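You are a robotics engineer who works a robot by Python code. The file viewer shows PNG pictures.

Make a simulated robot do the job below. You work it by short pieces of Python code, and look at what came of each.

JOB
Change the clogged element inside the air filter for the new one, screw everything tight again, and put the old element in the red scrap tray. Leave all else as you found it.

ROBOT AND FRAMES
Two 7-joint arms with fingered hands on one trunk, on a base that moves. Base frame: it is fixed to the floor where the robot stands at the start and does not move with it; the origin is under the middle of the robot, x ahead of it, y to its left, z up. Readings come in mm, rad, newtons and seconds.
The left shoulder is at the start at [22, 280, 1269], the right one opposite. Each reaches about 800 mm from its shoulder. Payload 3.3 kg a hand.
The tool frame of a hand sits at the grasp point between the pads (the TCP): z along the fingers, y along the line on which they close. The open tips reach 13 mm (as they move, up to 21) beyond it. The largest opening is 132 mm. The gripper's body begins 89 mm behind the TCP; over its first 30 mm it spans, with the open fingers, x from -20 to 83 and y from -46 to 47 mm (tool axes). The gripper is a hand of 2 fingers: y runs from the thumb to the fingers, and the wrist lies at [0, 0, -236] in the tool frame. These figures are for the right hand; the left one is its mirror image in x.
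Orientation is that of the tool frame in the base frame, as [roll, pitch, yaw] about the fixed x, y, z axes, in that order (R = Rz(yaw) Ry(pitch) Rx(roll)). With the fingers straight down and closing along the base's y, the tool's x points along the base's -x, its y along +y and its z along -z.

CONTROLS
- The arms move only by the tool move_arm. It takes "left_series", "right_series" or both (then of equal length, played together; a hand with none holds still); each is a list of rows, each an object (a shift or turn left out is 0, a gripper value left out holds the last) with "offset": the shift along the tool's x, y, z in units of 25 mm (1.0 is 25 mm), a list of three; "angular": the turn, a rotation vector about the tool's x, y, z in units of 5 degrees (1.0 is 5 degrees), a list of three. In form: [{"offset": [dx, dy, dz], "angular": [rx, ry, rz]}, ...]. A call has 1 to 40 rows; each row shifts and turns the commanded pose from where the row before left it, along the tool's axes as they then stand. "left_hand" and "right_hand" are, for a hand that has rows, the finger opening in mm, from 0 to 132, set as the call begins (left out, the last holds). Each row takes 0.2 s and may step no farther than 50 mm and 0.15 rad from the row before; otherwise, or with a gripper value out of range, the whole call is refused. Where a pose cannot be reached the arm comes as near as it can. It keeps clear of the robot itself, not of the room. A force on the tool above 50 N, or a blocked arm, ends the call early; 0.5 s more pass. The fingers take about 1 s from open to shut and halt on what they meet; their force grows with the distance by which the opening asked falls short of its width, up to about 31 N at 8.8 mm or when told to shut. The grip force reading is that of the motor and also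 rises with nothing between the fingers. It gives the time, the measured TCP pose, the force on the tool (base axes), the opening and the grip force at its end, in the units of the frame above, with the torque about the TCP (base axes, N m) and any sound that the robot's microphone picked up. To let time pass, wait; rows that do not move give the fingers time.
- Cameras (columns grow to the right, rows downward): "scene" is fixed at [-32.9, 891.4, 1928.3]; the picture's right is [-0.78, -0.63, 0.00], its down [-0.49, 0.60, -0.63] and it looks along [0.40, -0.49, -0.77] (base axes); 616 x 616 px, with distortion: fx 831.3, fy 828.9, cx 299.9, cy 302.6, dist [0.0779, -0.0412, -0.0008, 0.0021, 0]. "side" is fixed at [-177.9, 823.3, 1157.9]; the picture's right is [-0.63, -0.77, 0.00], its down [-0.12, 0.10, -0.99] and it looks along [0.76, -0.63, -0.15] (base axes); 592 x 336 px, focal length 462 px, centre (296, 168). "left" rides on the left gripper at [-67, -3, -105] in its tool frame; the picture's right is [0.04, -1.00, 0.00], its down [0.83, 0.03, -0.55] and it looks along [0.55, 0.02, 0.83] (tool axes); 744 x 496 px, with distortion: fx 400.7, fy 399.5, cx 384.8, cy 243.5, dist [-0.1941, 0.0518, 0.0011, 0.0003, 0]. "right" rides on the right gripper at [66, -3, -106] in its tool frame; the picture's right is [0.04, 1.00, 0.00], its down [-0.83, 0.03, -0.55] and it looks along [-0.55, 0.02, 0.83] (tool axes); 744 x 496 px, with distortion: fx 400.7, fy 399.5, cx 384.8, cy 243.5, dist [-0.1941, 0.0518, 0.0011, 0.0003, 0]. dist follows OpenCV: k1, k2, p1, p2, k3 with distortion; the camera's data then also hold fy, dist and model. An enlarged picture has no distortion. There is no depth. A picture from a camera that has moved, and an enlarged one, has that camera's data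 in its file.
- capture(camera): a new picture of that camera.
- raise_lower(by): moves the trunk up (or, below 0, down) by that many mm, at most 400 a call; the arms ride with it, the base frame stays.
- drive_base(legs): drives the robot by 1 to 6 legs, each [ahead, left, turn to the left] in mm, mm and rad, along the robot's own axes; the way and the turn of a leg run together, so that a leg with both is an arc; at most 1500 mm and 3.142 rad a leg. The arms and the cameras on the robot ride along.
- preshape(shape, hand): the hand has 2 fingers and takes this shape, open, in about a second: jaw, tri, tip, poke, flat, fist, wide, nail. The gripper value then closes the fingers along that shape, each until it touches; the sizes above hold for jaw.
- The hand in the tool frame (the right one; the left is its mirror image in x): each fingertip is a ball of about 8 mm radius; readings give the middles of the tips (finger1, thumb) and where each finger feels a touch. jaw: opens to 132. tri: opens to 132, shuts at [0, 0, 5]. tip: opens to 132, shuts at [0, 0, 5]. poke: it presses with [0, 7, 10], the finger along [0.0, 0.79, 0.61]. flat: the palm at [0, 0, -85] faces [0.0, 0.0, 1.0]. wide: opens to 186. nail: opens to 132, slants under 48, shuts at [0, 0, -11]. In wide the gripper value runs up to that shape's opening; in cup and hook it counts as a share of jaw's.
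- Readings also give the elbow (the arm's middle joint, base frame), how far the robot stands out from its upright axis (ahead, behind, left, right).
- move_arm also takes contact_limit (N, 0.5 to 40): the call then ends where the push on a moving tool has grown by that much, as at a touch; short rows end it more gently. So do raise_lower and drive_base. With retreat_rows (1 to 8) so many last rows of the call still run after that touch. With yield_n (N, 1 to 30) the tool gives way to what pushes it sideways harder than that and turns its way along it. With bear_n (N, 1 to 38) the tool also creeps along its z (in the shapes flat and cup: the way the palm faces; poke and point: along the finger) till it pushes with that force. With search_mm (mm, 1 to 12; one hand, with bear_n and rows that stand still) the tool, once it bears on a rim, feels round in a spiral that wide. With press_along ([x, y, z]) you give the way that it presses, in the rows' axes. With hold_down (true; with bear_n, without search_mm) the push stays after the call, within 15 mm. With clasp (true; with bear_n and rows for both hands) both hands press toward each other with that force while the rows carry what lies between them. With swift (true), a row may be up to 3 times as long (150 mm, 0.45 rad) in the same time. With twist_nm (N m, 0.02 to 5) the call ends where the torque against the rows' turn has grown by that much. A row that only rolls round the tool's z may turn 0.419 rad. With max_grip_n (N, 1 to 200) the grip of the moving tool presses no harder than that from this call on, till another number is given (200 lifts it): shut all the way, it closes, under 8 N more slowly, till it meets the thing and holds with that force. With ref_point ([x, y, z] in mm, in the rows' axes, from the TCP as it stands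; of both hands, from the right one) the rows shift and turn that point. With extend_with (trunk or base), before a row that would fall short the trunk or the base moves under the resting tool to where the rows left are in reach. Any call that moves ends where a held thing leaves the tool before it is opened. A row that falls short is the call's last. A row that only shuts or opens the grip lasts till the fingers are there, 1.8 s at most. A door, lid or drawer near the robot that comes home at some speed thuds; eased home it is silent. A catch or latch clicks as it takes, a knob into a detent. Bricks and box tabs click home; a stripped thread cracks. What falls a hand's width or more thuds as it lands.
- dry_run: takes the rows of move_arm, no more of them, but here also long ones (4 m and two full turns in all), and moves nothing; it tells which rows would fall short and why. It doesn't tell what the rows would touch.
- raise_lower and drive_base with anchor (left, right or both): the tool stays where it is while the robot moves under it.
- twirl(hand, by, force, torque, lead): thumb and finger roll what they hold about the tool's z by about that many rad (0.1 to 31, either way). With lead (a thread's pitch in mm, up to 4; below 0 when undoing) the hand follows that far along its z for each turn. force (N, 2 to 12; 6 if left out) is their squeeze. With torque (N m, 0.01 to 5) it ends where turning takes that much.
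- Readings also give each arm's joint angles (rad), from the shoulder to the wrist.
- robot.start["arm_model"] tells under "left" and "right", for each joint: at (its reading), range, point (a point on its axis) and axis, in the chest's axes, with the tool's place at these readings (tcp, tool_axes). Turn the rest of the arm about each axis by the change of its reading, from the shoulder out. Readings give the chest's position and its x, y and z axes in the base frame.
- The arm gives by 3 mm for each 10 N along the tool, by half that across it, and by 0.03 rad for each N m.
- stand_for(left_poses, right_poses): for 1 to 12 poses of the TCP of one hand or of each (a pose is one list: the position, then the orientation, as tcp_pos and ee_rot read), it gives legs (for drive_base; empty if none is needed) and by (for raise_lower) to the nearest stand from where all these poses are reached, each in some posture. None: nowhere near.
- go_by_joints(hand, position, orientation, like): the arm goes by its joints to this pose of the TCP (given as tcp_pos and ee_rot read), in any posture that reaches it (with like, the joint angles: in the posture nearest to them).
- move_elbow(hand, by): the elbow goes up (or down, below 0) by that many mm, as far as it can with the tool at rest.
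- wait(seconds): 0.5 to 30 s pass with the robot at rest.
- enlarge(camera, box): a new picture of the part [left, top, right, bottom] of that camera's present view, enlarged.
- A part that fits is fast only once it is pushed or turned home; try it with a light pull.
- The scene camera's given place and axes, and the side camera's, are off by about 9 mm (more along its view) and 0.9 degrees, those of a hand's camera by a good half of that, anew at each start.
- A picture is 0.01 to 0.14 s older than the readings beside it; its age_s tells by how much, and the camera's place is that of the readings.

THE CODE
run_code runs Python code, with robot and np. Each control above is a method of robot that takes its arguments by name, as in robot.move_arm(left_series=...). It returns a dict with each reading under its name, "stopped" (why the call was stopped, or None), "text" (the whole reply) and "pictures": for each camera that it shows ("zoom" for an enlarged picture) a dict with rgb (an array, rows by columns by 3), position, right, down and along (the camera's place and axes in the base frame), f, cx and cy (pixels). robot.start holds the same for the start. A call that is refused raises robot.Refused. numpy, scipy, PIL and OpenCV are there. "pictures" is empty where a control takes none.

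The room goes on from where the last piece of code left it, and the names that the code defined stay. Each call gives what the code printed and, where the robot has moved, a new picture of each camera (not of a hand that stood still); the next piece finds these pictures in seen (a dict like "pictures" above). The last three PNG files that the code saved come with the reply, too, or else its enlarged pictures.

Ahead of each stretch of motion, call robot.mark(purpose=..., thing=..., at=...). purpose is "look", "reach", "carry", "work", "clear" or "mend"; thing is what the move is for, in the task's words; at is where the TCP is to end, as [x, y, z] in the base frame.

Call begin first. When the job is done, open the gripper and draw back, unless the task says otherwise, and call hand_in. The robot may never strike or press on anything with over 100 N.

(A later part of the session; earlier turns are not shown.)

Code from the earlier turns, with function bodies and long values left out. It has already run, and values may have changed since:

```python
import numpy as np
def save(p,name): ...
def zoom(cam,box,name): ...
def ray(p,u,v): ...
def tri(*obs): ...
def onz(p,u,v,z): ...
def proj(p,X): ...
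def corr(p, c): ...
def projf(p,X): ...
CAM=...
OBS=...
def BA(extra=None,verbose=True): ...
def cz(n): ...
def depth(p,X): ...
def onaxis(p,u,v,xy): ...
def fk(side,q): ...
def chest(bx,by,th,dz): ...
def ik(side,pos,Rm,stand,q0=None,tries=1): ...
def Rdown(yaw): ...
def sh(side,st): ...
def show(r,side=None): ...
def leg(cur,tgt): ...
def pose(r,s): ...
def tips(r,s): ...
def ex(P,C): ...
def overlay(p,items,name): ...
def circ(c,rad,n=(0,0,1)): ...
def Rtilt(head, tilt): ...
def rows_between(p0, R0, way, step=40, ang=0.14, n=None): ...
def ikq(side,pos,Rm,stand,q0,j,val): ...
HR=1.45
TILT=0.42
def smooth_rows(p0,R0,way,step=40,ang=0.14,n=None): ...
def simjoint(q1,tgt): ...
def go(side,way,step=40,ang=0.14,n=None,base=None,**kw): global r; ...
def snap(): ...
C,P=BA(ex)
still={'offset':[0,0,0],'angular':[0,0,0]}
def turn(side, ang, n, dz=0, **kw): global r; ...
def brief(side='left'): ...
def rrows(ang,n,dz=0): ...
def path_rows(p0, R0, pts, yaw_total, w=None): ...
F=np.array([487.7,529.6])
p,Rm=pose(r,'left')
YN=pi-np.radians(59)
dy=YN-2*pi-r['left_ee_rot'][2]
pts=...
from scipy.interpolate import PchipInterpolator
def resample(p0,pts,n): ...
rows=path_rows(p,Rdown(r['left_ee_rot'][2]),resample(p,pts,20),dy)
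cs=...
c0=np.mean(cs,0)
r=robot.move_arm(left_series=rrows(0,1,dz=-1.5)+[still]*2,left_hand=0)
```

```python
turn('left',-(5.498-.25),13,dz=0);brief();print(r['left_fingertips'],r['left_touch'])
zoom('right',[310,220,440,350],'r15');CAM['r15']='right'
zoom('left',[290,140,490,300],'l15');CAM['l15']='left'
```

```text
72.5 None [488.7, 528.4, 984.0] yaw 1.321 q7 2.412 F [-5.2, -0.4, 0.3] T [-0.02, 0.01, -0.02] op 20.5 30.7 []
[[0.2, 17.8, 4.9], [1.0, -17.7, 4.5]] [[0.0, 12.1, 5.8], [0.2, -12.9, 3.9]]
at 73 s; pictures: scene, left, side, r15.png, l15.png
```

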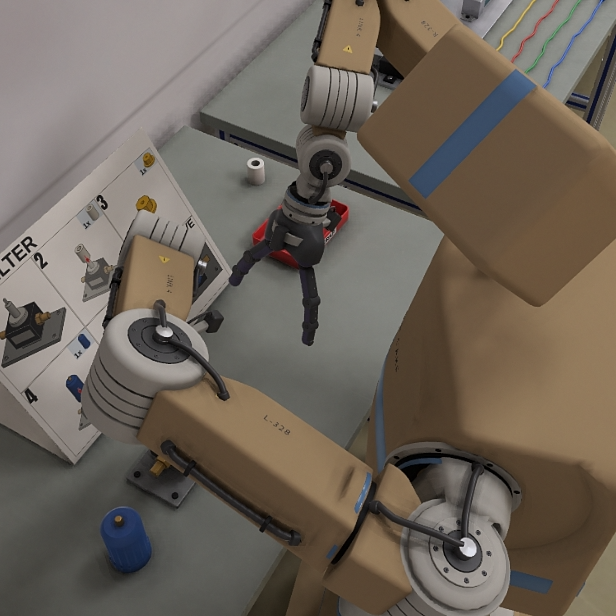

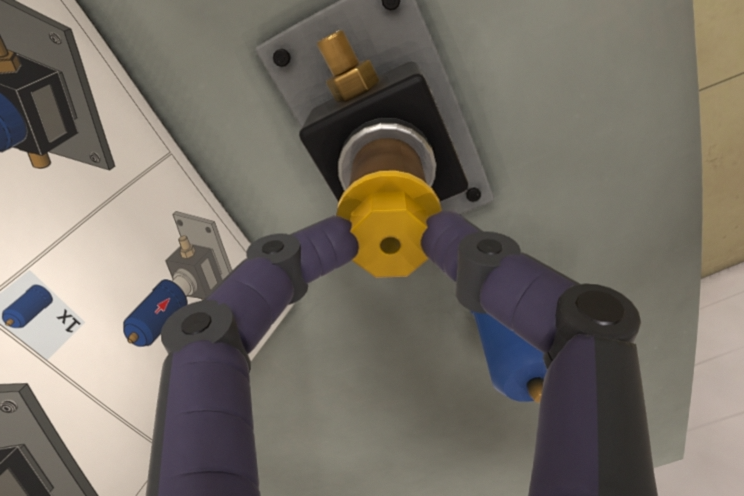

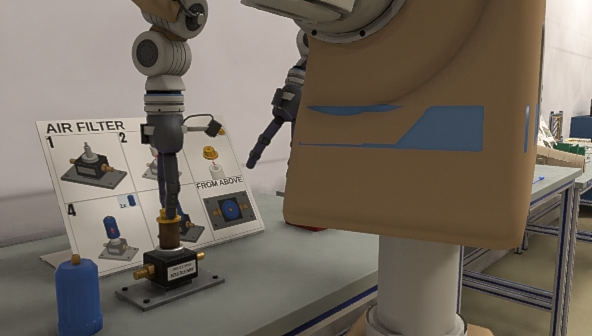

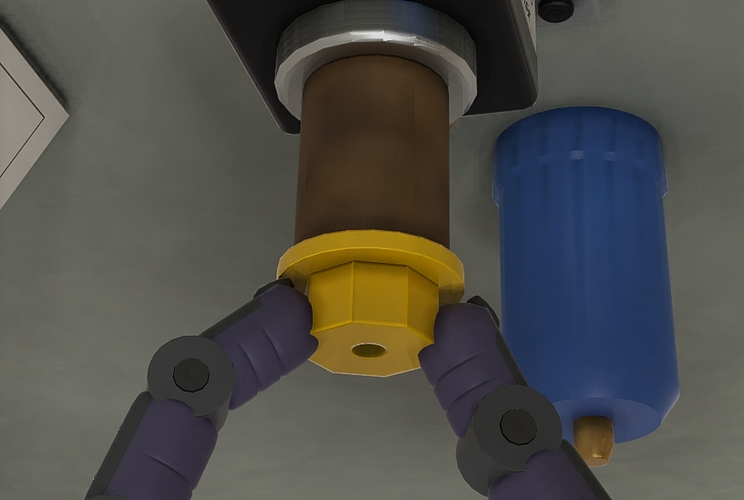

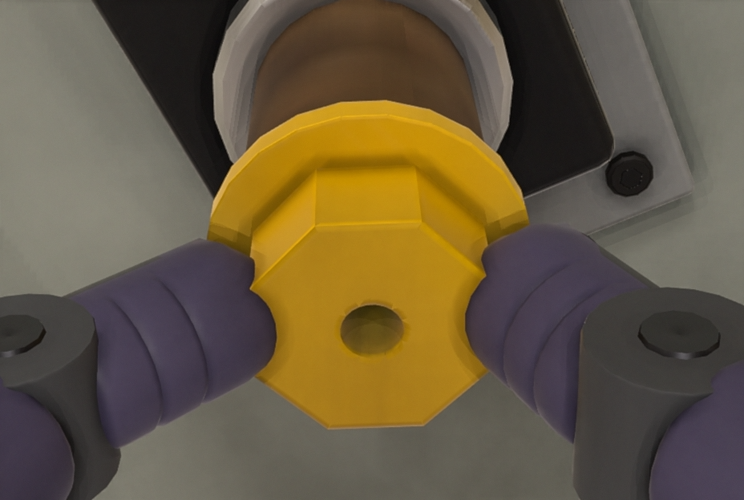

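```python
print(onaxis(cz('r15'),369,350,F),onaxis(cz('r13'),370,345,F))
def shift_rows(side,dxyz,ang,n):
    p,Rm=pose(r,side);pts=[p+np.array(dxyz)*(i+1)/n for i in range(n)]
    return path_rows(p,Rm,pts,-ang)
NS=1
def nut_stroke(back):
    global r,NS
    r=robot.move_arm(left_series=[still]+shift_rows('left',back,5.498,14),left_hand=44);brief()
    r=robot.move_arm(left_series=[still]+rrows(-5.498,14,dz=-3.0),left_hand=0);brief();NS+=1
    return r['left_force'][2]
fz=nut_stroke([-.6,.3,-1.3])
if fz<-3:fz=nut_stroke([0,0,-2.0])
zoom('right',[310,220,440,350],'r16');CAM['r16']='right'
zoom('left',[290,140,490,300],'l16');CAM['l16']='left'
```

```text
(np.float64(982.9), -0.7) (np.float64(982.1), -0.7)
77.4 None [489.7, 530.0, 982.6] yaw 2.109 q7 -2.829 F [0.7, 0.6, 0.1] T [-0.01, 0.0, -0.01] op 43.7 0.1 []
81.8 None [488.9, 529.0, 983.6] yaw 1.328 q7 2.426 F [-1.8, -0.3, -8.2] T [-0.01, -0.03, -0.04] op 20.1 30.6 []
86.7 None [489.6, 528.8, 985.0] yaw 2.106 q7 -2.822 F [0.6, 0.0, 0.4] T [-0.02, -0.01, -0.02] op 43.3 0.0 []
91.2 None [486.8, 528.6, 985.0] yaw 1.327 q7 2.428 F [-4.2, -1.2, -3.9] T [-0.03, 0.0, -0.04] op 19.9 30.3 []
at 91 s; pictures: scene, side, r16.png, l16.png
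```

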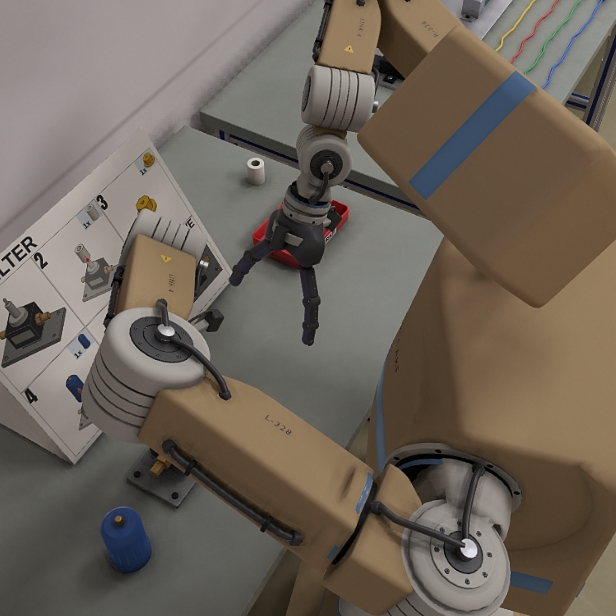

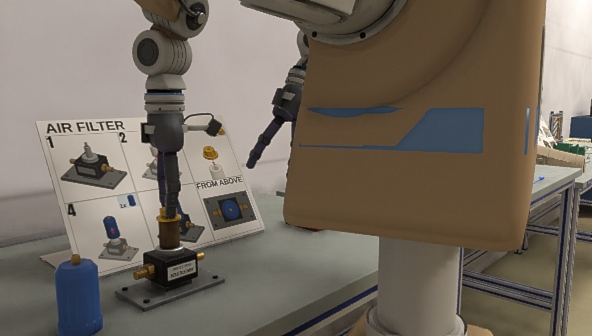

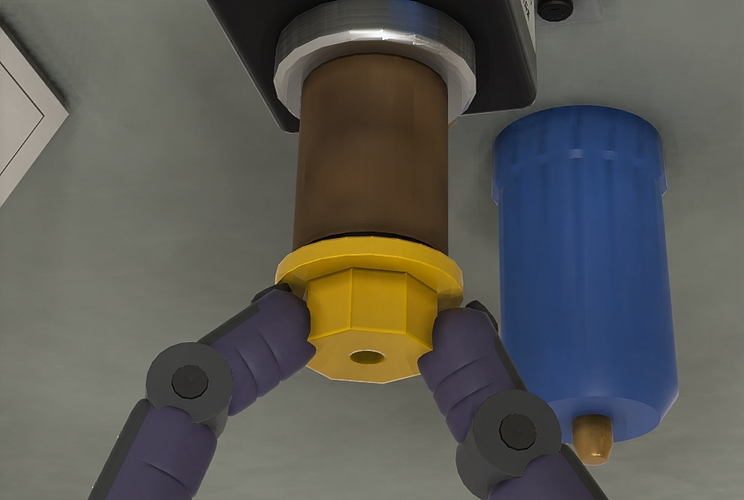

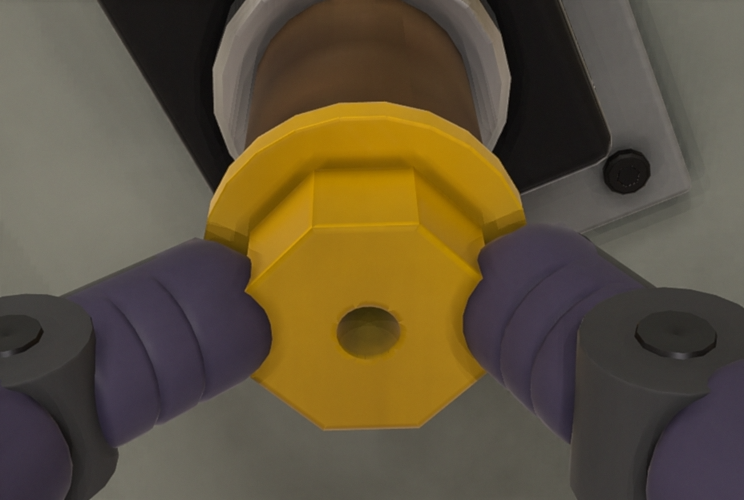

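```python
print(onaxis(cz('r16'),366,357,F))
for i in range(2):
    fz=nut_stroke([-.3*(i==0),0,-2.1])
    if fz>-2.5:break
zoom('right',[310,220,440,350],'r17');CAM['r17']='right'
```

```text
(np.float64(984.7), -0.4)
96.8 None [489.2, 530.9, 984.2] yaw 2.109 q7 -2.822 F [0.1, -0.1, 0.5] T [0.0, -0.02, -0.02] op 44.4 0.0 []
101.3 None [489.1, 529.6, 985.0] yaw 1.329 q7 2.417 F [-2.2, -1.6, -7.2] T [-0.08, -0.23, -0.05] op 20.9 31.1 []
106.2 None [488.7, 530.0, 984.9] yaw 2.104 q7 -2.81 F [0.4, 0.0, 0.5] T [-0.01, 0.0, -0.02] op 43.9 0.1 []
110.6 None [488.5, 529.3, 985.5] yaw 1.326 q7 2.423 F [-3.0, -2.1, -2.7] T [-0.1, -0.15, -0.05] op 20.0 30.6 []
at 111 s; pictures: scene, side, r17.png
```

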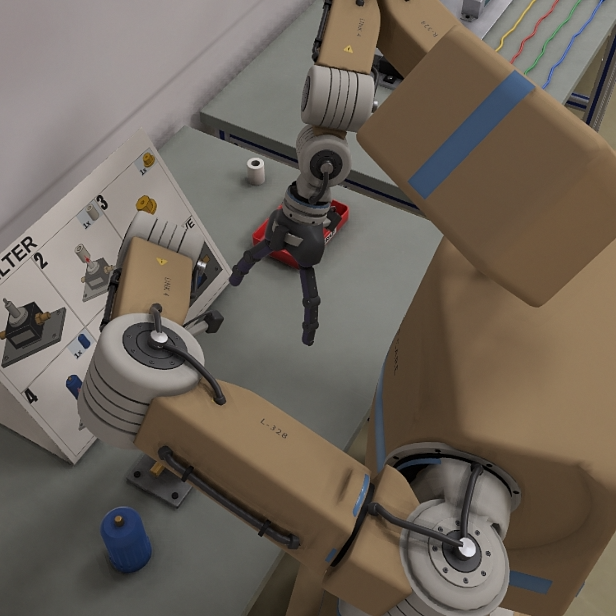

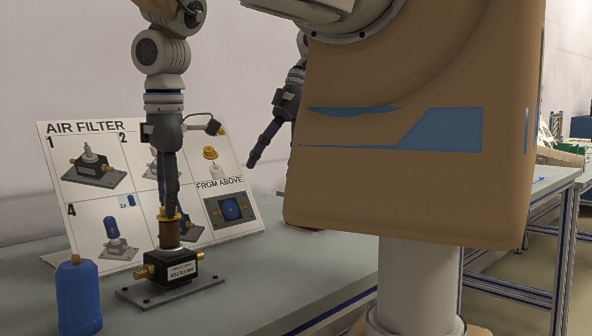

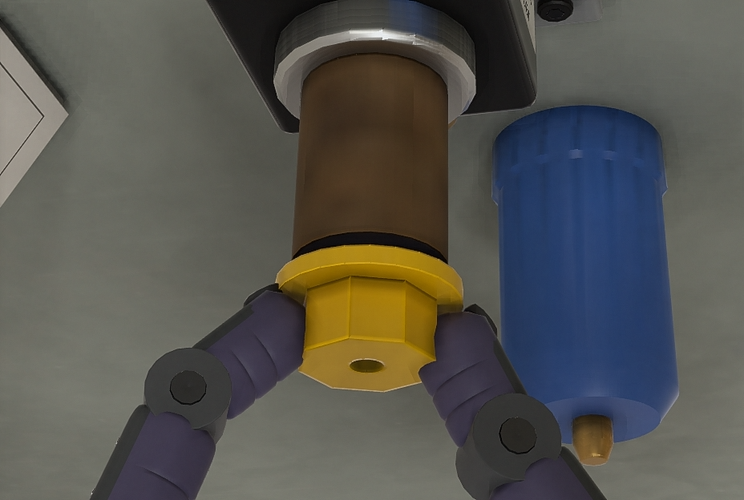

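```python
print(onaxis(cz('r17'),366,366,F))
fz=nut_stroke([-.3,-.2,-.5])
zoom('right',[310,220,440,350],'r18');CAM['r18']='right'
zoom('left',[290,140,490,300],'l18');CAM['l18']='left'
```

```text
(np.float64(986.5), -0.5)
115.3 None [488.5, 529.5, 986.9] yaw 2.108 q7 -2.803 F [-0.1, 0.8, 0.3] T [-0.02, -0.02, 0.0] op 44.3 0.2 []
120.2 None [488.6, 528.7, 991.7] yaw 1.326 q7 2.412 F [0.7, 0.5, 0.0] T [-0.03, 0.0, 0.0] op 19.8 30.8 []
at 120 s; pictures: scene, left, side, r18.png, l18.png
```

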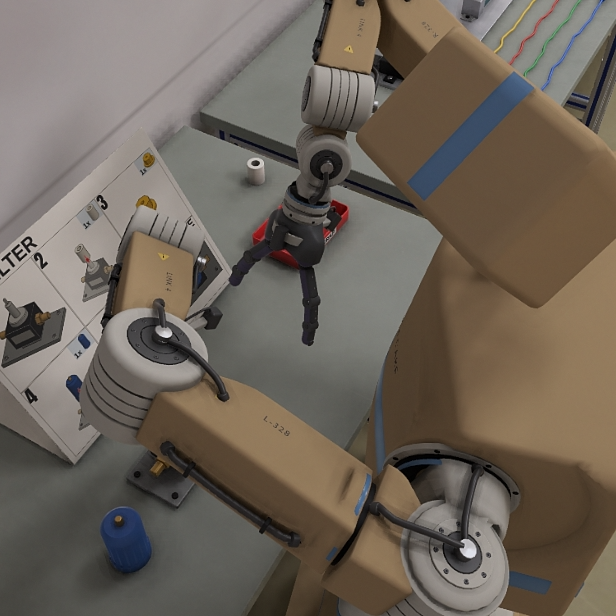

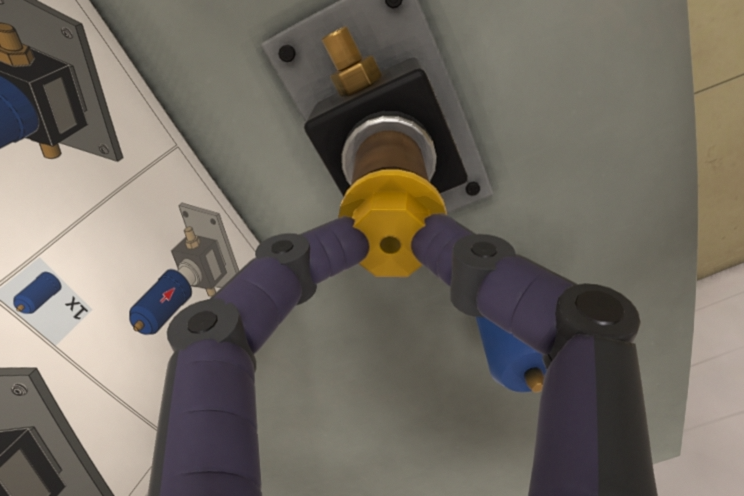

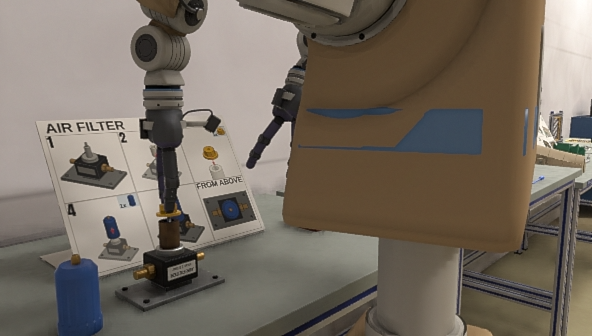

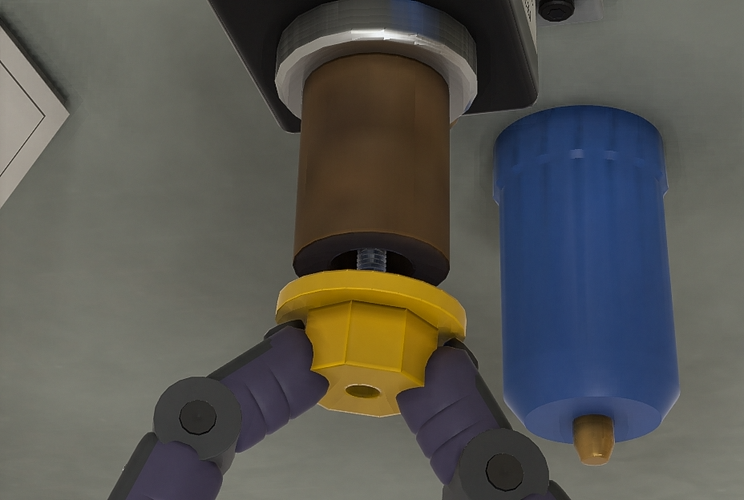

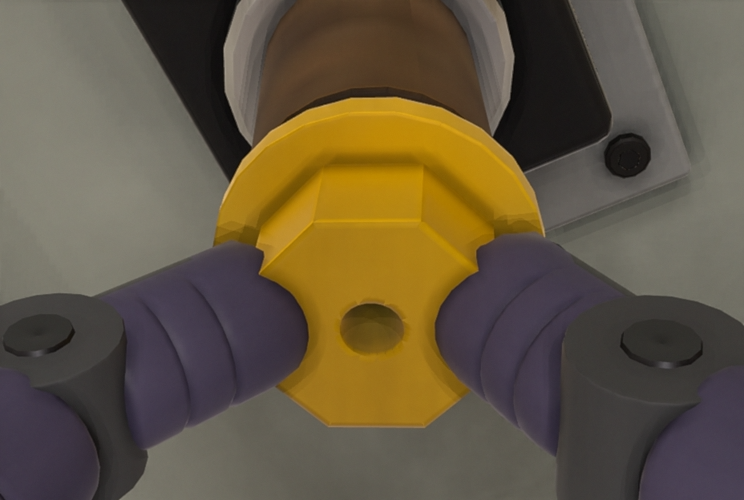

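```python
TNoff=snap();print(r['left_fingertips'],r['left_touch'])
robot.mark(purpose='carry',thing='nut (hold it aside)',at=[440,660,1030])
r=robot.move_arm(left_series=rrows(0,2,dz=-16),max_grip_n=12);brief();print(r['left_fingertips'],r['left_touch'],r['left_ee_rot'])
zoom('right',[300,240,450,390],'r19');CAM['r19']='right'
zoom('left',[290,140,490,300],'l19');CAM['l19']='left'
zoom('side',[130,175,210,235],'s19');CAM['s19']='side'
T19=snap()
```

```text
[[0.2, 14.5, 4.3], [-0.3, -14.5, 1.5]] [[-0.4, 12.1, 6.2], [-0.1, -13.3, 1.8]]
121.1 None [489.4, 528.9, 1006.6] yaw 1.324 q7 2.426 F [0.3, 0.3, -0.4] T [0.09, 0.02, 0.0] op 19.5 13.2 []
[[0.8, 13.5, 3.7], [0.3, -17.3, 3.5]] [[0.5, 11.2, 4.2], [-0.2, -14.5, 2.6]] [-3.139, -0.002, 1.324]
at 121 s; pictures: scene, left, side, r19.png, l19.png, s19.png
```

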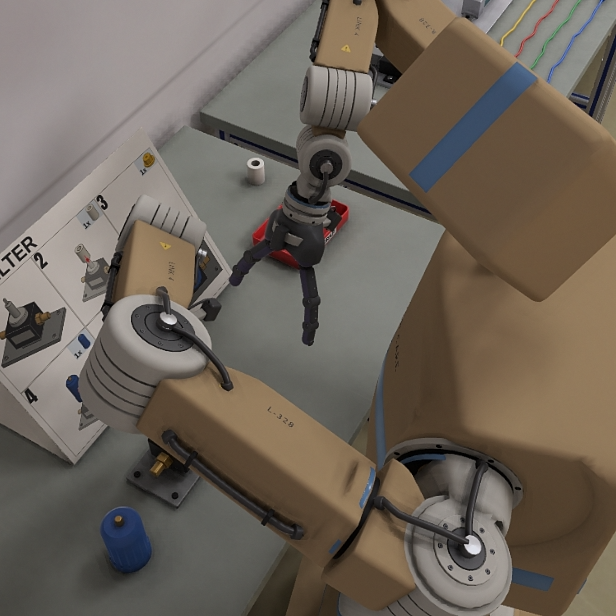

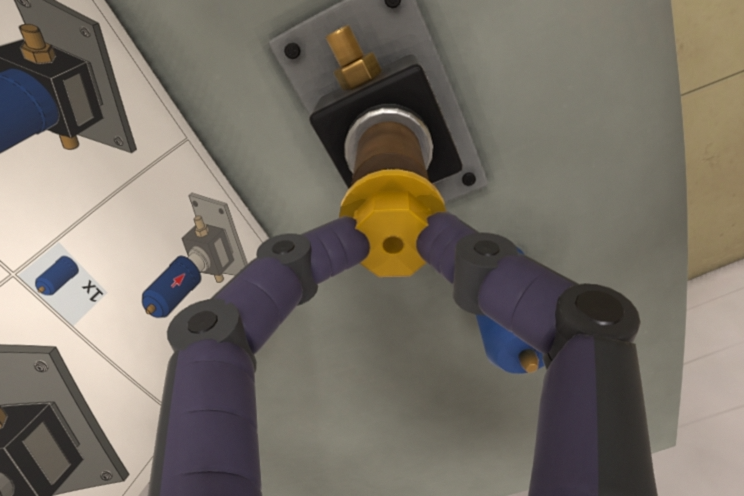

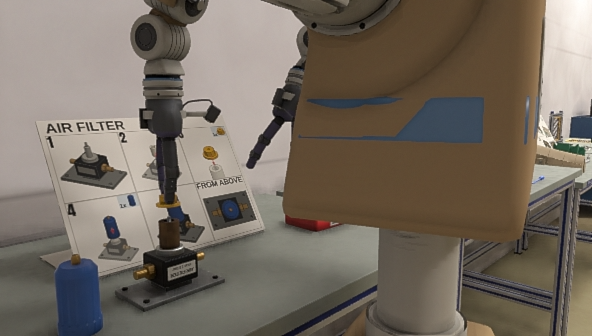

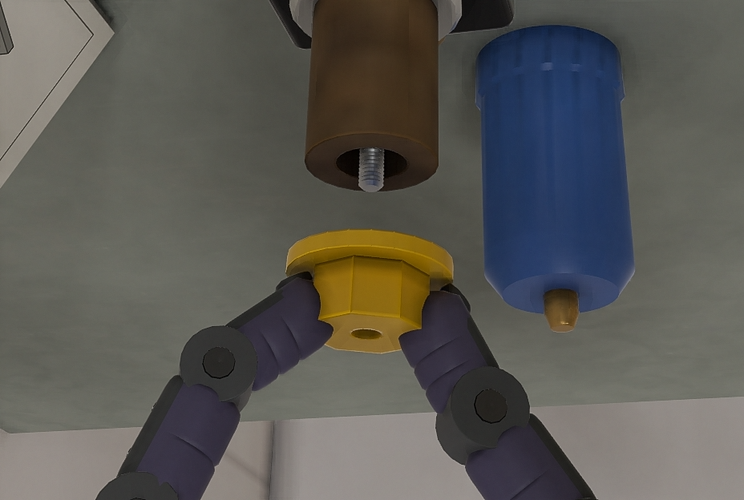

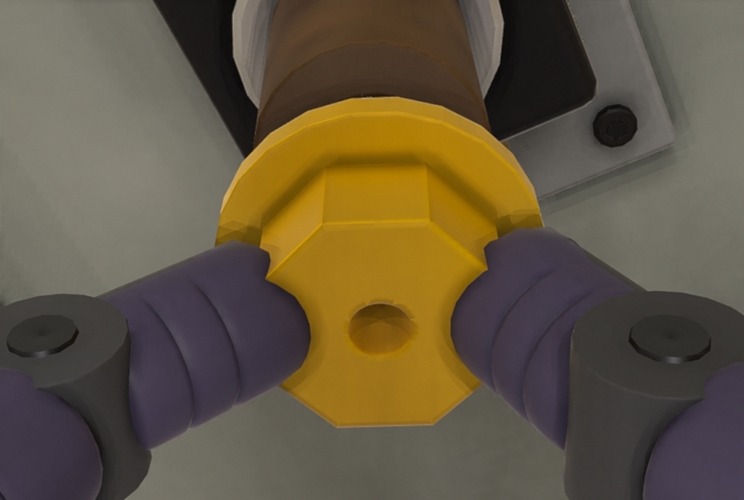

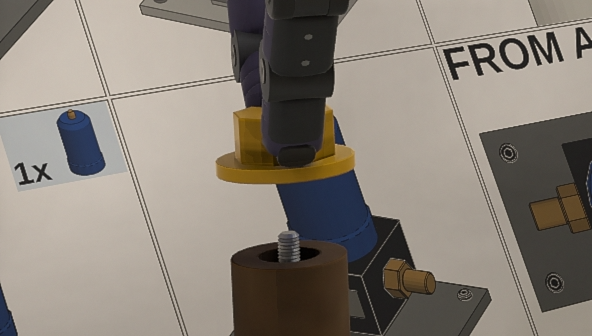

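```python
print('stud tip',tri((cz('r19'),371,188),(cz('s19'),289,232)),onaxis(cz('r19'),371,188,F),onaxis(cz('s19'),289,232,F))
print('old top',tri((cz('r19'),371,162),(cz('s19'),289,254)))
RE=Rtilt(HR,TILT);zt=RE[:,2]
G=np.array([*F,951.])-4.5*zt
pL,RL=pose(r,'left');LW=np.array([442.,672,1015])
rowsL=path_rows(pL,RL,resample(pL,[pL*.75+LW*.25+[0,0,8],pL*.3+LW*.7+[0,0,7],LW],6).tolist()+[LW]*2,0)
pR,RR=pose(r,'right');PG=G-42*zt
ptsR=resample(pR,[pR*.8+PG*.2+[0,0,2],pR*.35+PG*.65+[0,0,10],PG],8)
rowsR=rows_between(pR,RR,[(x,RE) for x in ptsR],n=[1]*8)
print(robot.dry_run(left_series=rowsL,right_series=rowsR)['text'])
robot.mark(purpose='reach',thing='old element',at=[float(x) for x in G])
r=robot.move_arm(left_series=rowsL,right_series=rowsR,right_hand=62);show(r)
T20=snap();print(PG,r['right_fingertips'])
zoom('right',[230,110,530,310],'r20');CAM['r20']='right'
zoom('side',[120,170,230,260],'s20');CAM['s20']='side'
```

```text
stud tip (array([487. , 529.8, 971.4]), [0.2, 0.2]) (np.float64(971.6), -0.6) (np.float64(971.0), 0.1)
old top (array([487.3, 529.9, 964.8]), [0.0, 0.0])
every row is in reach
left fingertips at the last pose, as now bent (base frame): [[454.0, 669.0, 1011.0], [425.0, 677.0, 1012.0]]
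right fingertips at the last pose, as now bent (base frame): [[411.0, 524.0, 989.0], [558.0, 506.0, 989.0]]
stopped None
time 123.9
robot x, y, heading [140.9, 352.8, 0.405]
left_tcp_pos [441.4, 671.1, 1014.8]
left_ee_rot [-3.139, -0.002, 1.324]
left_force [0.6, -0.1, -0.4]
left_ft_torque [-0.01, 0.01, -0.01]
left_opening 19.6
left_gripper_force 12.7
left_joint angles [2.004, 0.307, -2.005, 1.705, -1.222, 0.353, 2.292]
right_tcp_pos [485.1, 513.2, 993.8]
right_ee_rot [3.141, 0.42, -1.696]
right_force [-0.3, 0.0, 0.6]
right_ft_torque [-0.01, 0.02, 0.02]
right_opening 61.0
right_gripper_force 0.0
right_joint angles [1.826, 0.106, -1.848, 1.831, -0.941, -0.096, 0.682]
[485.41516373 510.7773069  993.45863572] [[0.3, 39.3, 6.1], [0.5, -39.1, 5.6]]
at 124 s; pictures: scene, right, left, side, r20.png, s20.png
```

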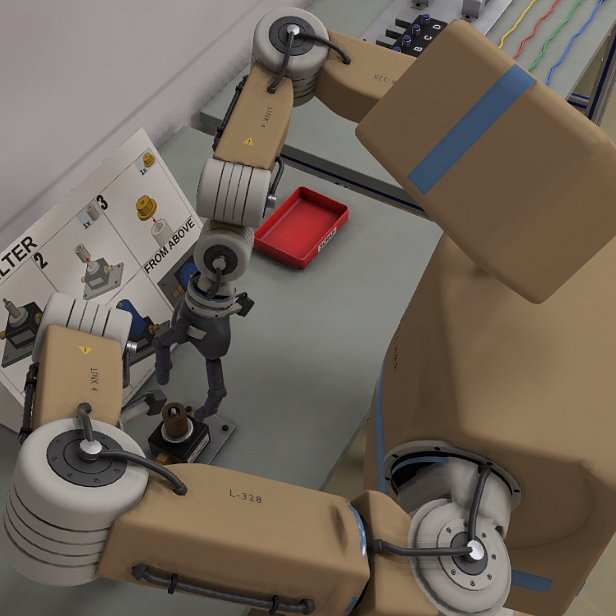

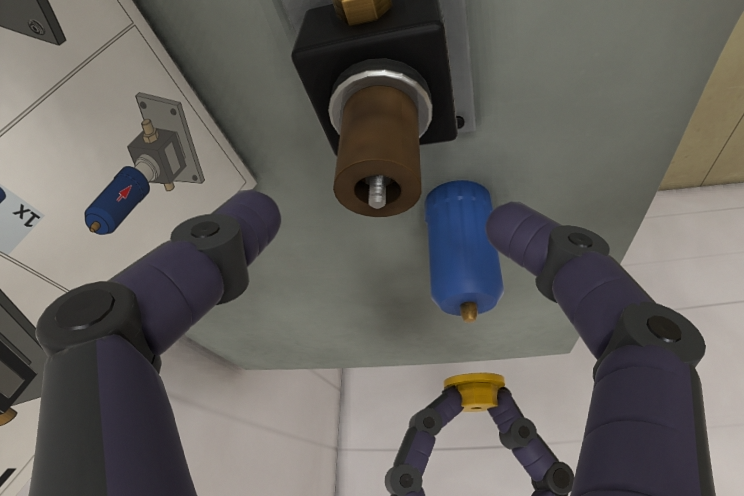

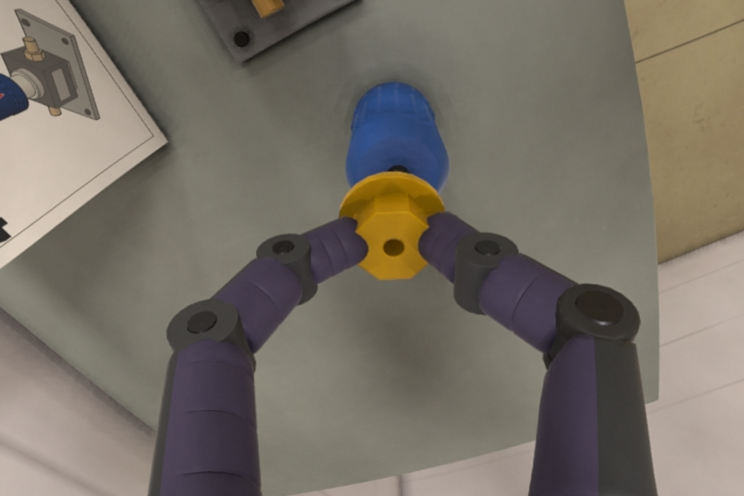

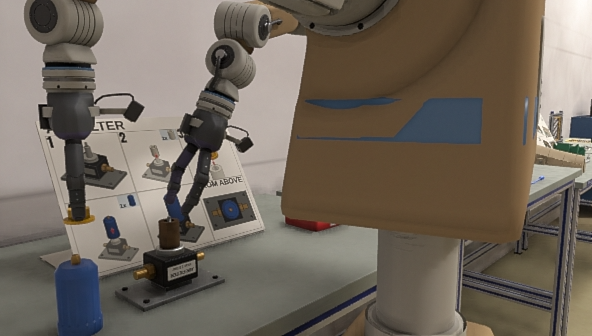

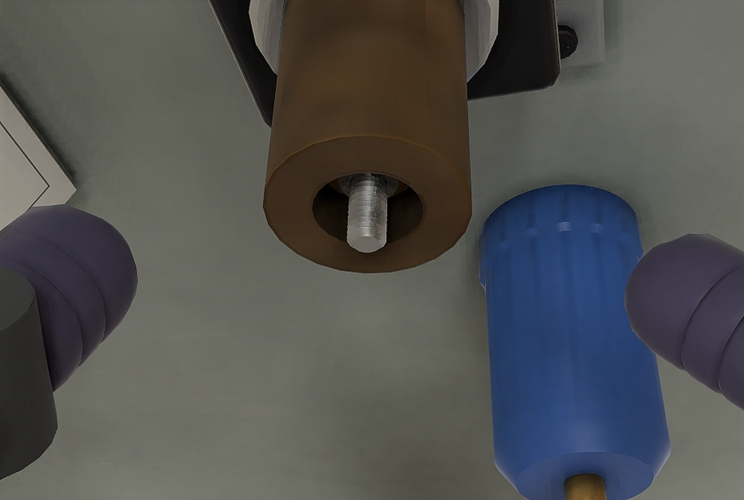

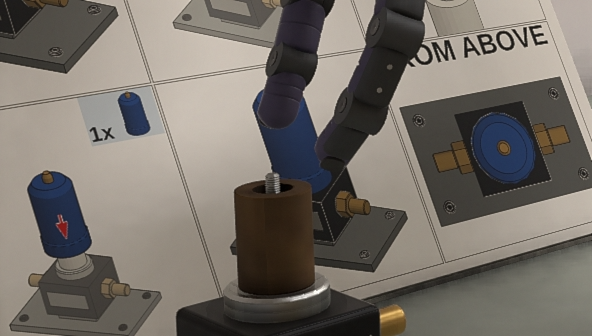

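```python
print(onz(cz('r20'),367,243,971.4),onz(cz('r20'),367.5,202,965))
G=np.array([*F,950.])-5*zt
go('right',[(G,RE)],step=12,right_hand=52);brief('right')
r=robot.move_arm(right_series=[still]*3,right_hand=0,max_grip_n=10);brief('right');print(r['right_fingertips'],r['right_touch'],r['left_gripper_force'])
T21=snap()
zoom('right',[230,130,530,330],'r21');CAM['r21']='right'
zoom('side',[120,170,230,260],'s21');CAM['s21']='side'
```

```text
[488.1 529.  971.4] [488.  527.1 965. ]
125.4 None [485.2, 527.0, 953.5] yaw -1.688 q7 0.602 F [-0.4, -0.3, 0.7] T [0.04, 0.01, 0.0] op 51.8 0.1 []
127.6 None [485.9, 527.5, 954.0] yaw -1.686 q7 0.599 F [1.7, -0.1, 0.5] T [-0.04, -0.02, -0.01] op 27.1 9.9 []
[[-0.1, 19.4, 4.0], [-0.1, -21.0, 3.6]] [[1.6, 14.2, 3.6], [-0.6, -15.1, 5.1]] 11.9
at 128 s; pictures: scene, right, side, r21.png, s21.png
```

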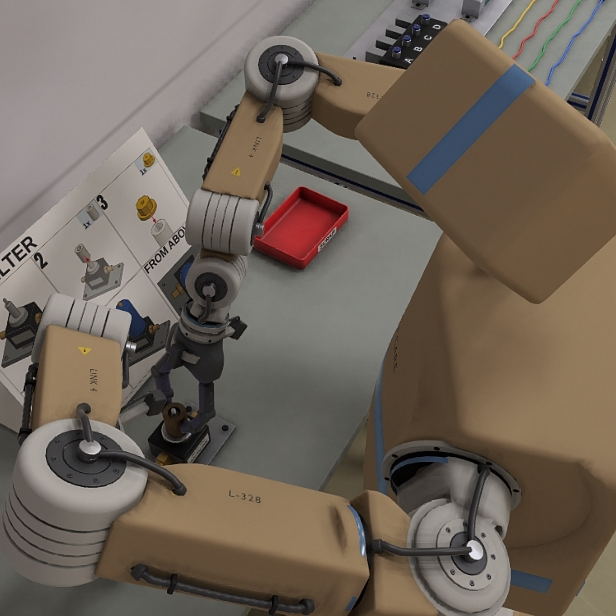

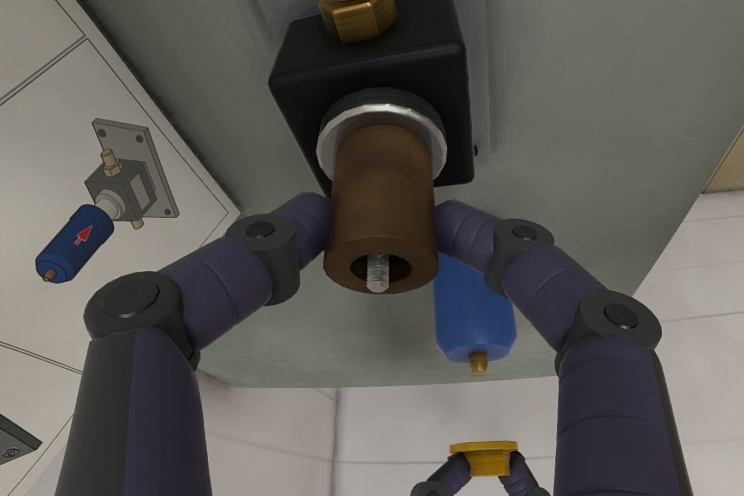

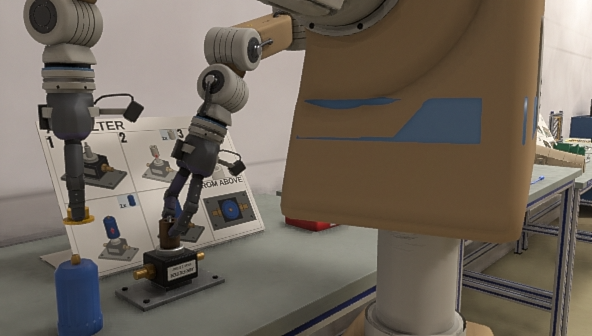

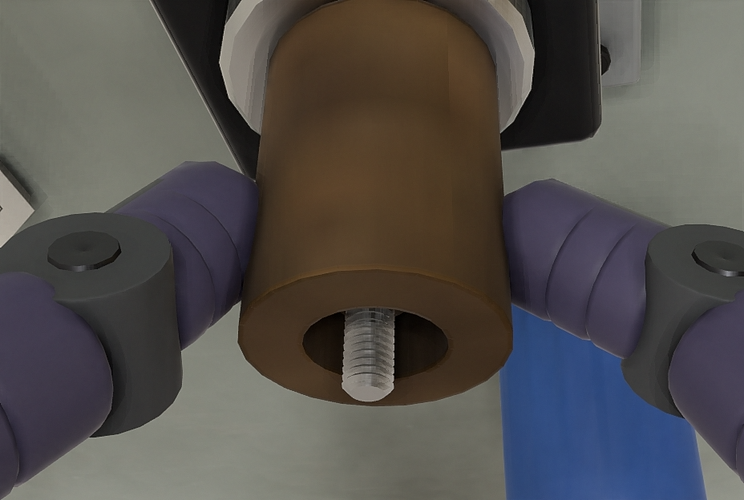

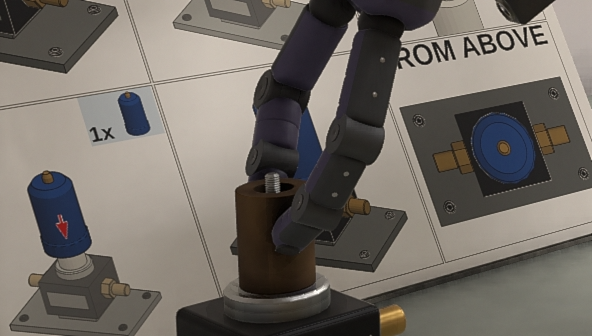

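```python
TR=((P['t1']+P['t2']+P['t3']+P['t4'])/4)[:2];HT=0.1
robot.mark(purpose='carry',thing='old element',at=[float(TR[0]),float(TR[1]),886])
p,Rm=pose(r,'right');p1=p+[1,0,0]
r=robot.move_arm(right_series=rows_between(p,Rm,[(p1+[0,0,10],Rm),(p1+[0,0,62],Rm)],n=[1,3]));brief('right')
T22=snap();zoom('right',[230,60,530,330],'r22');CAM['r22']='right'
zoom('side',[120,170,230,260],'s22');CAM['s22']='side'
p,Rm=pose(r,'right');d=TR-p[:2]
pts=resample(p,[[*(p[:2]+.1*d),1022],[*(p[:2]+.35*d),1015],[*(p[:2]+.65*d),990],[*(p[:2]+.9*d),960],[*TR,930],[*TR,897]],16)
hs=np.interp(np.arange(1,17),[0,13,16],[HR,HT,HT])
rowsT=rows_between(p,Rm,[(x,Rtilt(h,TILT)) for x,h in zip(pts,hs)],n=[1]*16)
print(max(np.linalg.norm(x['offset'])*25 for x in rowsT),robot.dry_run(right_series=rowsT)['text'])
```

```text
128.8 None [487.2, 526.7, 1016.4] yaw -1.684 q7 0.674 F [-0.3, 1.4, -0.1] T [-0.02, -0.01, -0.02] op 27.0 9.9 []
56.962443966586896 every row is in reach
right fingertips at the last pose, as now bent (base frame): [[633.0, 89.0, 893.0], [637.0, 48.0, 893.0]]
at 129 s; pictures: scene, right, side, r22.png, s22.png
```

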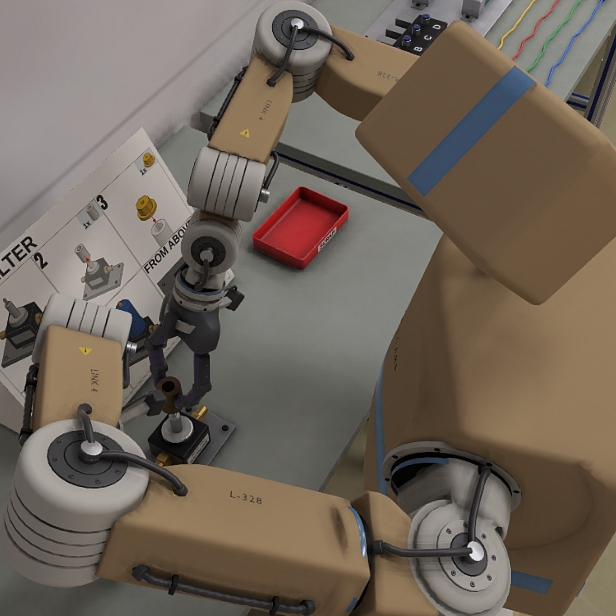

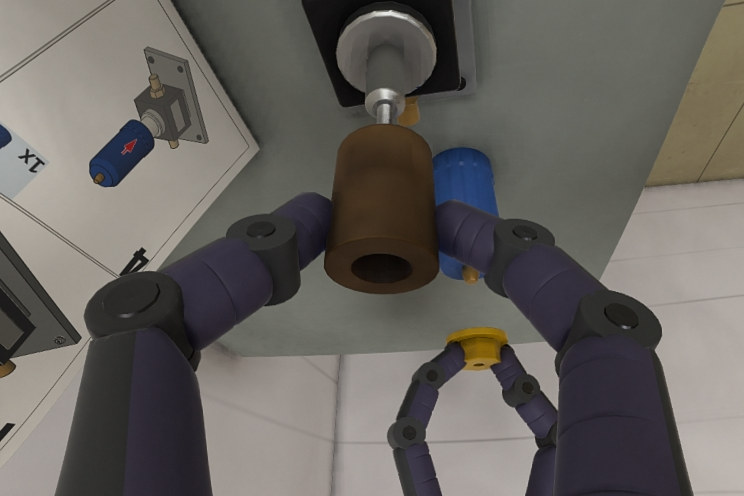

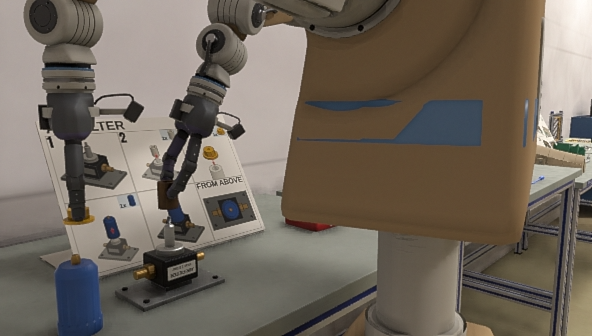

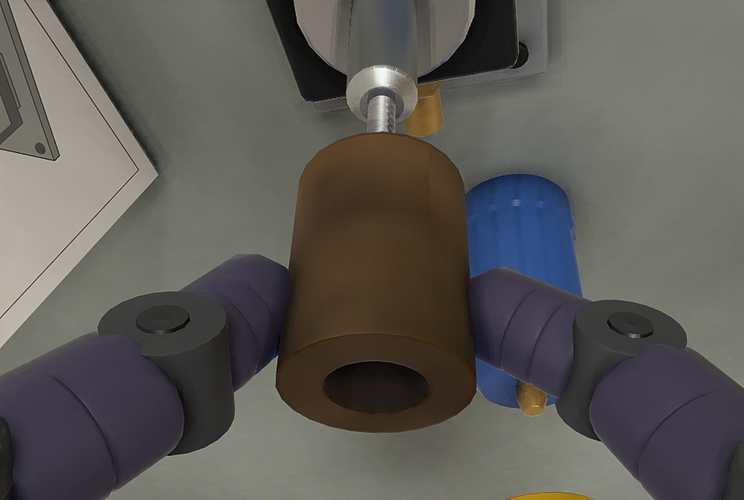

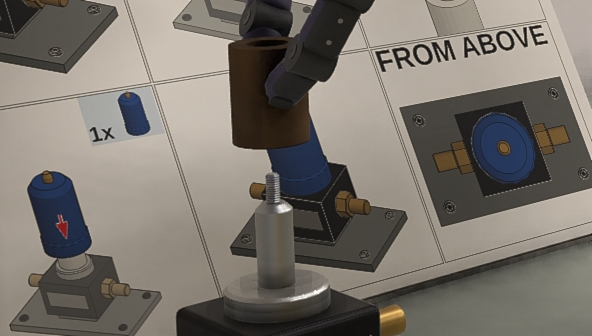

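```python
pts=resample(p,[[*(p[:2]+.1*d),1022],[*(p[:2]+.35*d),1015],[*(p[:2]+.65*d),990],[*(p[:2]+.9*d),960],[*TR,930],[*TR,897]],19)
hs=np.interp(np.arange(1,20),[0,15,19],[HR,HT,HT])
rowsT=rows_between(p,Rm,[(x,Rtilt(h,TILT)) for x,h in zip(pts,hs)],n=[1]*19)
print(max(np.linalg.norm(x['offset'])*25 for x in rowsT))
r=robot.move_arm(right_series=rowsT);brief('right')
T23=snap();seen23=r['pictures']
p,Rm=pose(r,'right')
if r['stopped'] is None:
    r=robot.move_arm(right_series=rows_between(p,Rm,[(p+[0,0,-18],Rm)],n=[6]),contact_limit=2.5);brief('right')
zoom('right',[230,200,530,496],'r23');CAM['r23']='right'
```

```text
47.64426769901458
133.6 None [633.1, 68.8, 895.2] yaw -3.051 q7 0.944 F [0.3, -0.3, 0.0] T [-0.01, 0.0, 0.02] op 27.0 9.2 []
135.3 stopped in row 6 (right hand): the force on the tool changed by as much as was asked; the commanded pose now lies on the row's line, as far along as the tool got [632.9, 68.7, 885.3] yaw -3.051 q7 0.915 F [0.2, -0.1, 0.7] T [-0.03, -0.03, 0.01] op 27.1 9.6 []
at 135 s; pictures: scene, right, left, side, r23.png
```

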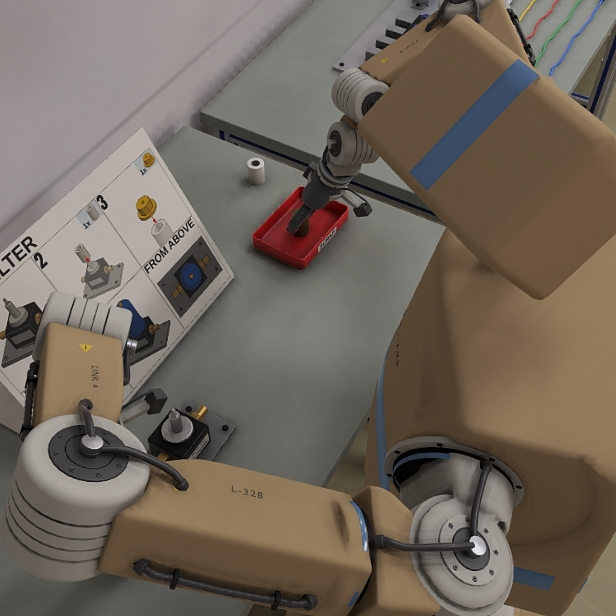

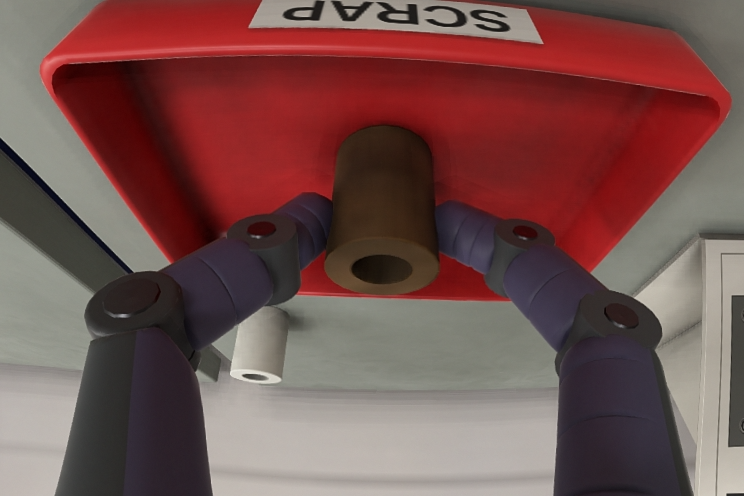

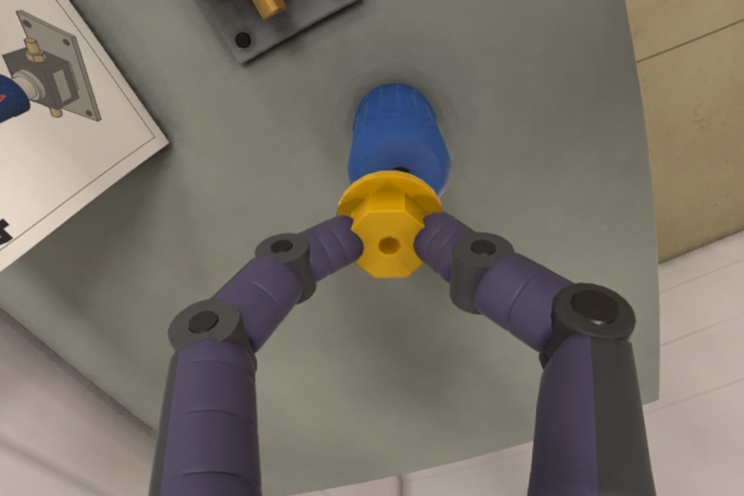

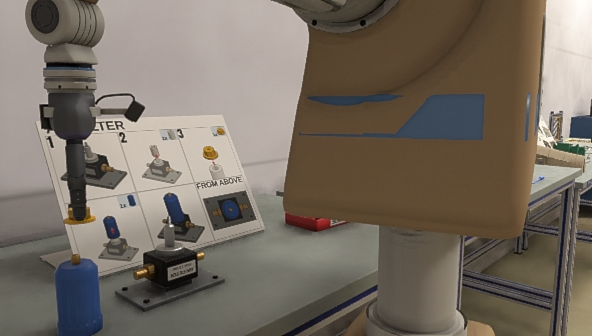

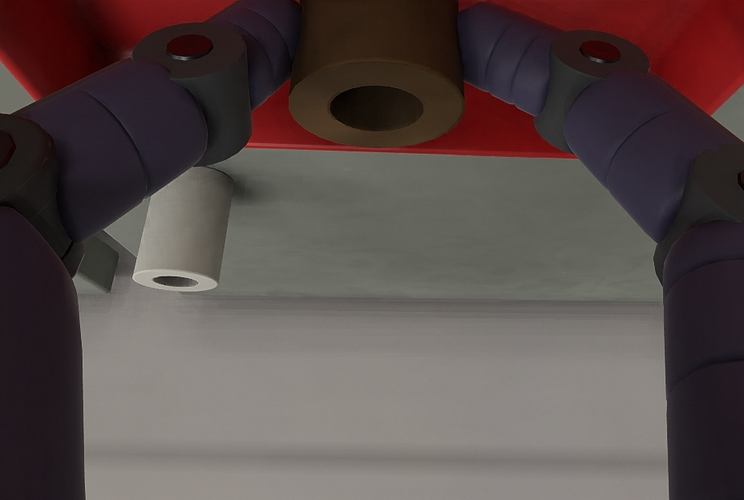

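```python
OBS['el']+=[('r23',176,281,1.5)]
OBS['stud']=[('r19',371,188,2),('s19',289,232,2),('r20',367,243,2),('r21',368,392,4),('s22',272,174,2)]
def ex2(P,C):return ex(P,C)+list((P['stud']-P['btop'])[:2]/.3)
C,P=BA(ex2,verbose=False);print(P['el'],P['stud'],P['btop'],C)
E=P['el'][:2].copy();HE=0.0;REl=Rtilt(HE,TILT);ze=REl[:,2]
GE=np.array([*E,879.5])-4.5*ze
robot.mark(purpose='clear',thing='old element',at=[625,68,925])
r=robot.move_arm(right_series=[still],right_hand=56);brief('right')
p,Rm=pose(r,'right');PG=GE-42*ze
pts=resample(p,[p+[-5,0,22],p+[4,-2,46],p*.55+PG*.45+[0,0,42],p*.15+PG*.85+[0,0,22],PG],9)
rows=rows_between(p,Rm,[(x,Rtilt(h,TILT)) for x,h in zip(pts,np.interp(np.arange(1,10),[0,2,8,9],[HT,HT,HE,HE]))],n=[1]*9)
print(np.round(pts),robot.dry_run(right_series=rows+rrows(0,1,42))['text'])
robot.mark(purpose='reach',thing='new element',at=[float(x) for x in GE])
r=robot.move_arm(right_series=rows);show(r,'right');T24=snap();print(PG)
zoom('right',[230,90,530,290],'r24');CAM['r24']='right'
zoom('scene',[215,110,335,230],'c24');CAM['c24']='scene'
```

```text
[790.5167701   10.80150262 893.41410757] [487.40815865 529.59093656 971.18795395] [ 487.36641959  529.57618636 1004.01950253] {'scene': array([-6.15213898e+00, -1.22991174e+00, -6.70482475e-01,  7.42939195e-03,
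        2.31988108e-03,  6.45359722e-03]), 'side': array([ 1.16071048e+01,  3.31136368e+00, -8.39282944e+00,  2.30823760e-03,
       -5.87682213e-03,  3.89548011e-04]), 'right': array([-6.84337710e-01,  1.06354400e+00,  1.03165830e+01,  5.37208617e-03,
        6.07848729e-03, -5.47435737e-03]), 'left': array([-1.27476503e+00, -4.60536193e+00, -3.56219212e+00, -2.82041844e-04,
       -9.13762947e-04,  5.03136666e-03])}
136.5 None [632.8, 68.6, 885.2] yaw -3.049 q7 0.915 F [0.3, -0.1, 0.7] T [0.0, 0.03, 0.01] op 56.2 0.0 []
[[629.  69. 897.]
 [628.  69. 910.]
 [632.  68. 924.]
 [644.  64. 935.]
 [681.  49. 943.]
 [716.  34. 943.]
 [747.  21. 939.]
 [763.  14. 933.]
 [772.  11. 922.]] every row is in reach
right fingertips at the last pose, as now bent (base frame): [[791.0, 47.0, 880.0], [791.0, -25.0, 880.0]]
stopped None
time 138.8
robot x, y, heading [140.9, 352.8, 0.405]
right_tcp_pos [771.1, 11.0, 923.0]
right_ee_rot [-3.138, 0.421, -3.136]
right_force [0.1, 0.2, 0.6]
right_ft_torque [0.03, -0.02, -0.03]
right_opening 55.7
right_gripper_force 0.1
right_joint angles [1.674, 1.234, -1.997, 1.527, -0.906, -0.227, 0.661]
[771.55590903  10.80150262 921.95863572]
at 139 s; pictures: scene, right, side, r24.png, c24.png
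```

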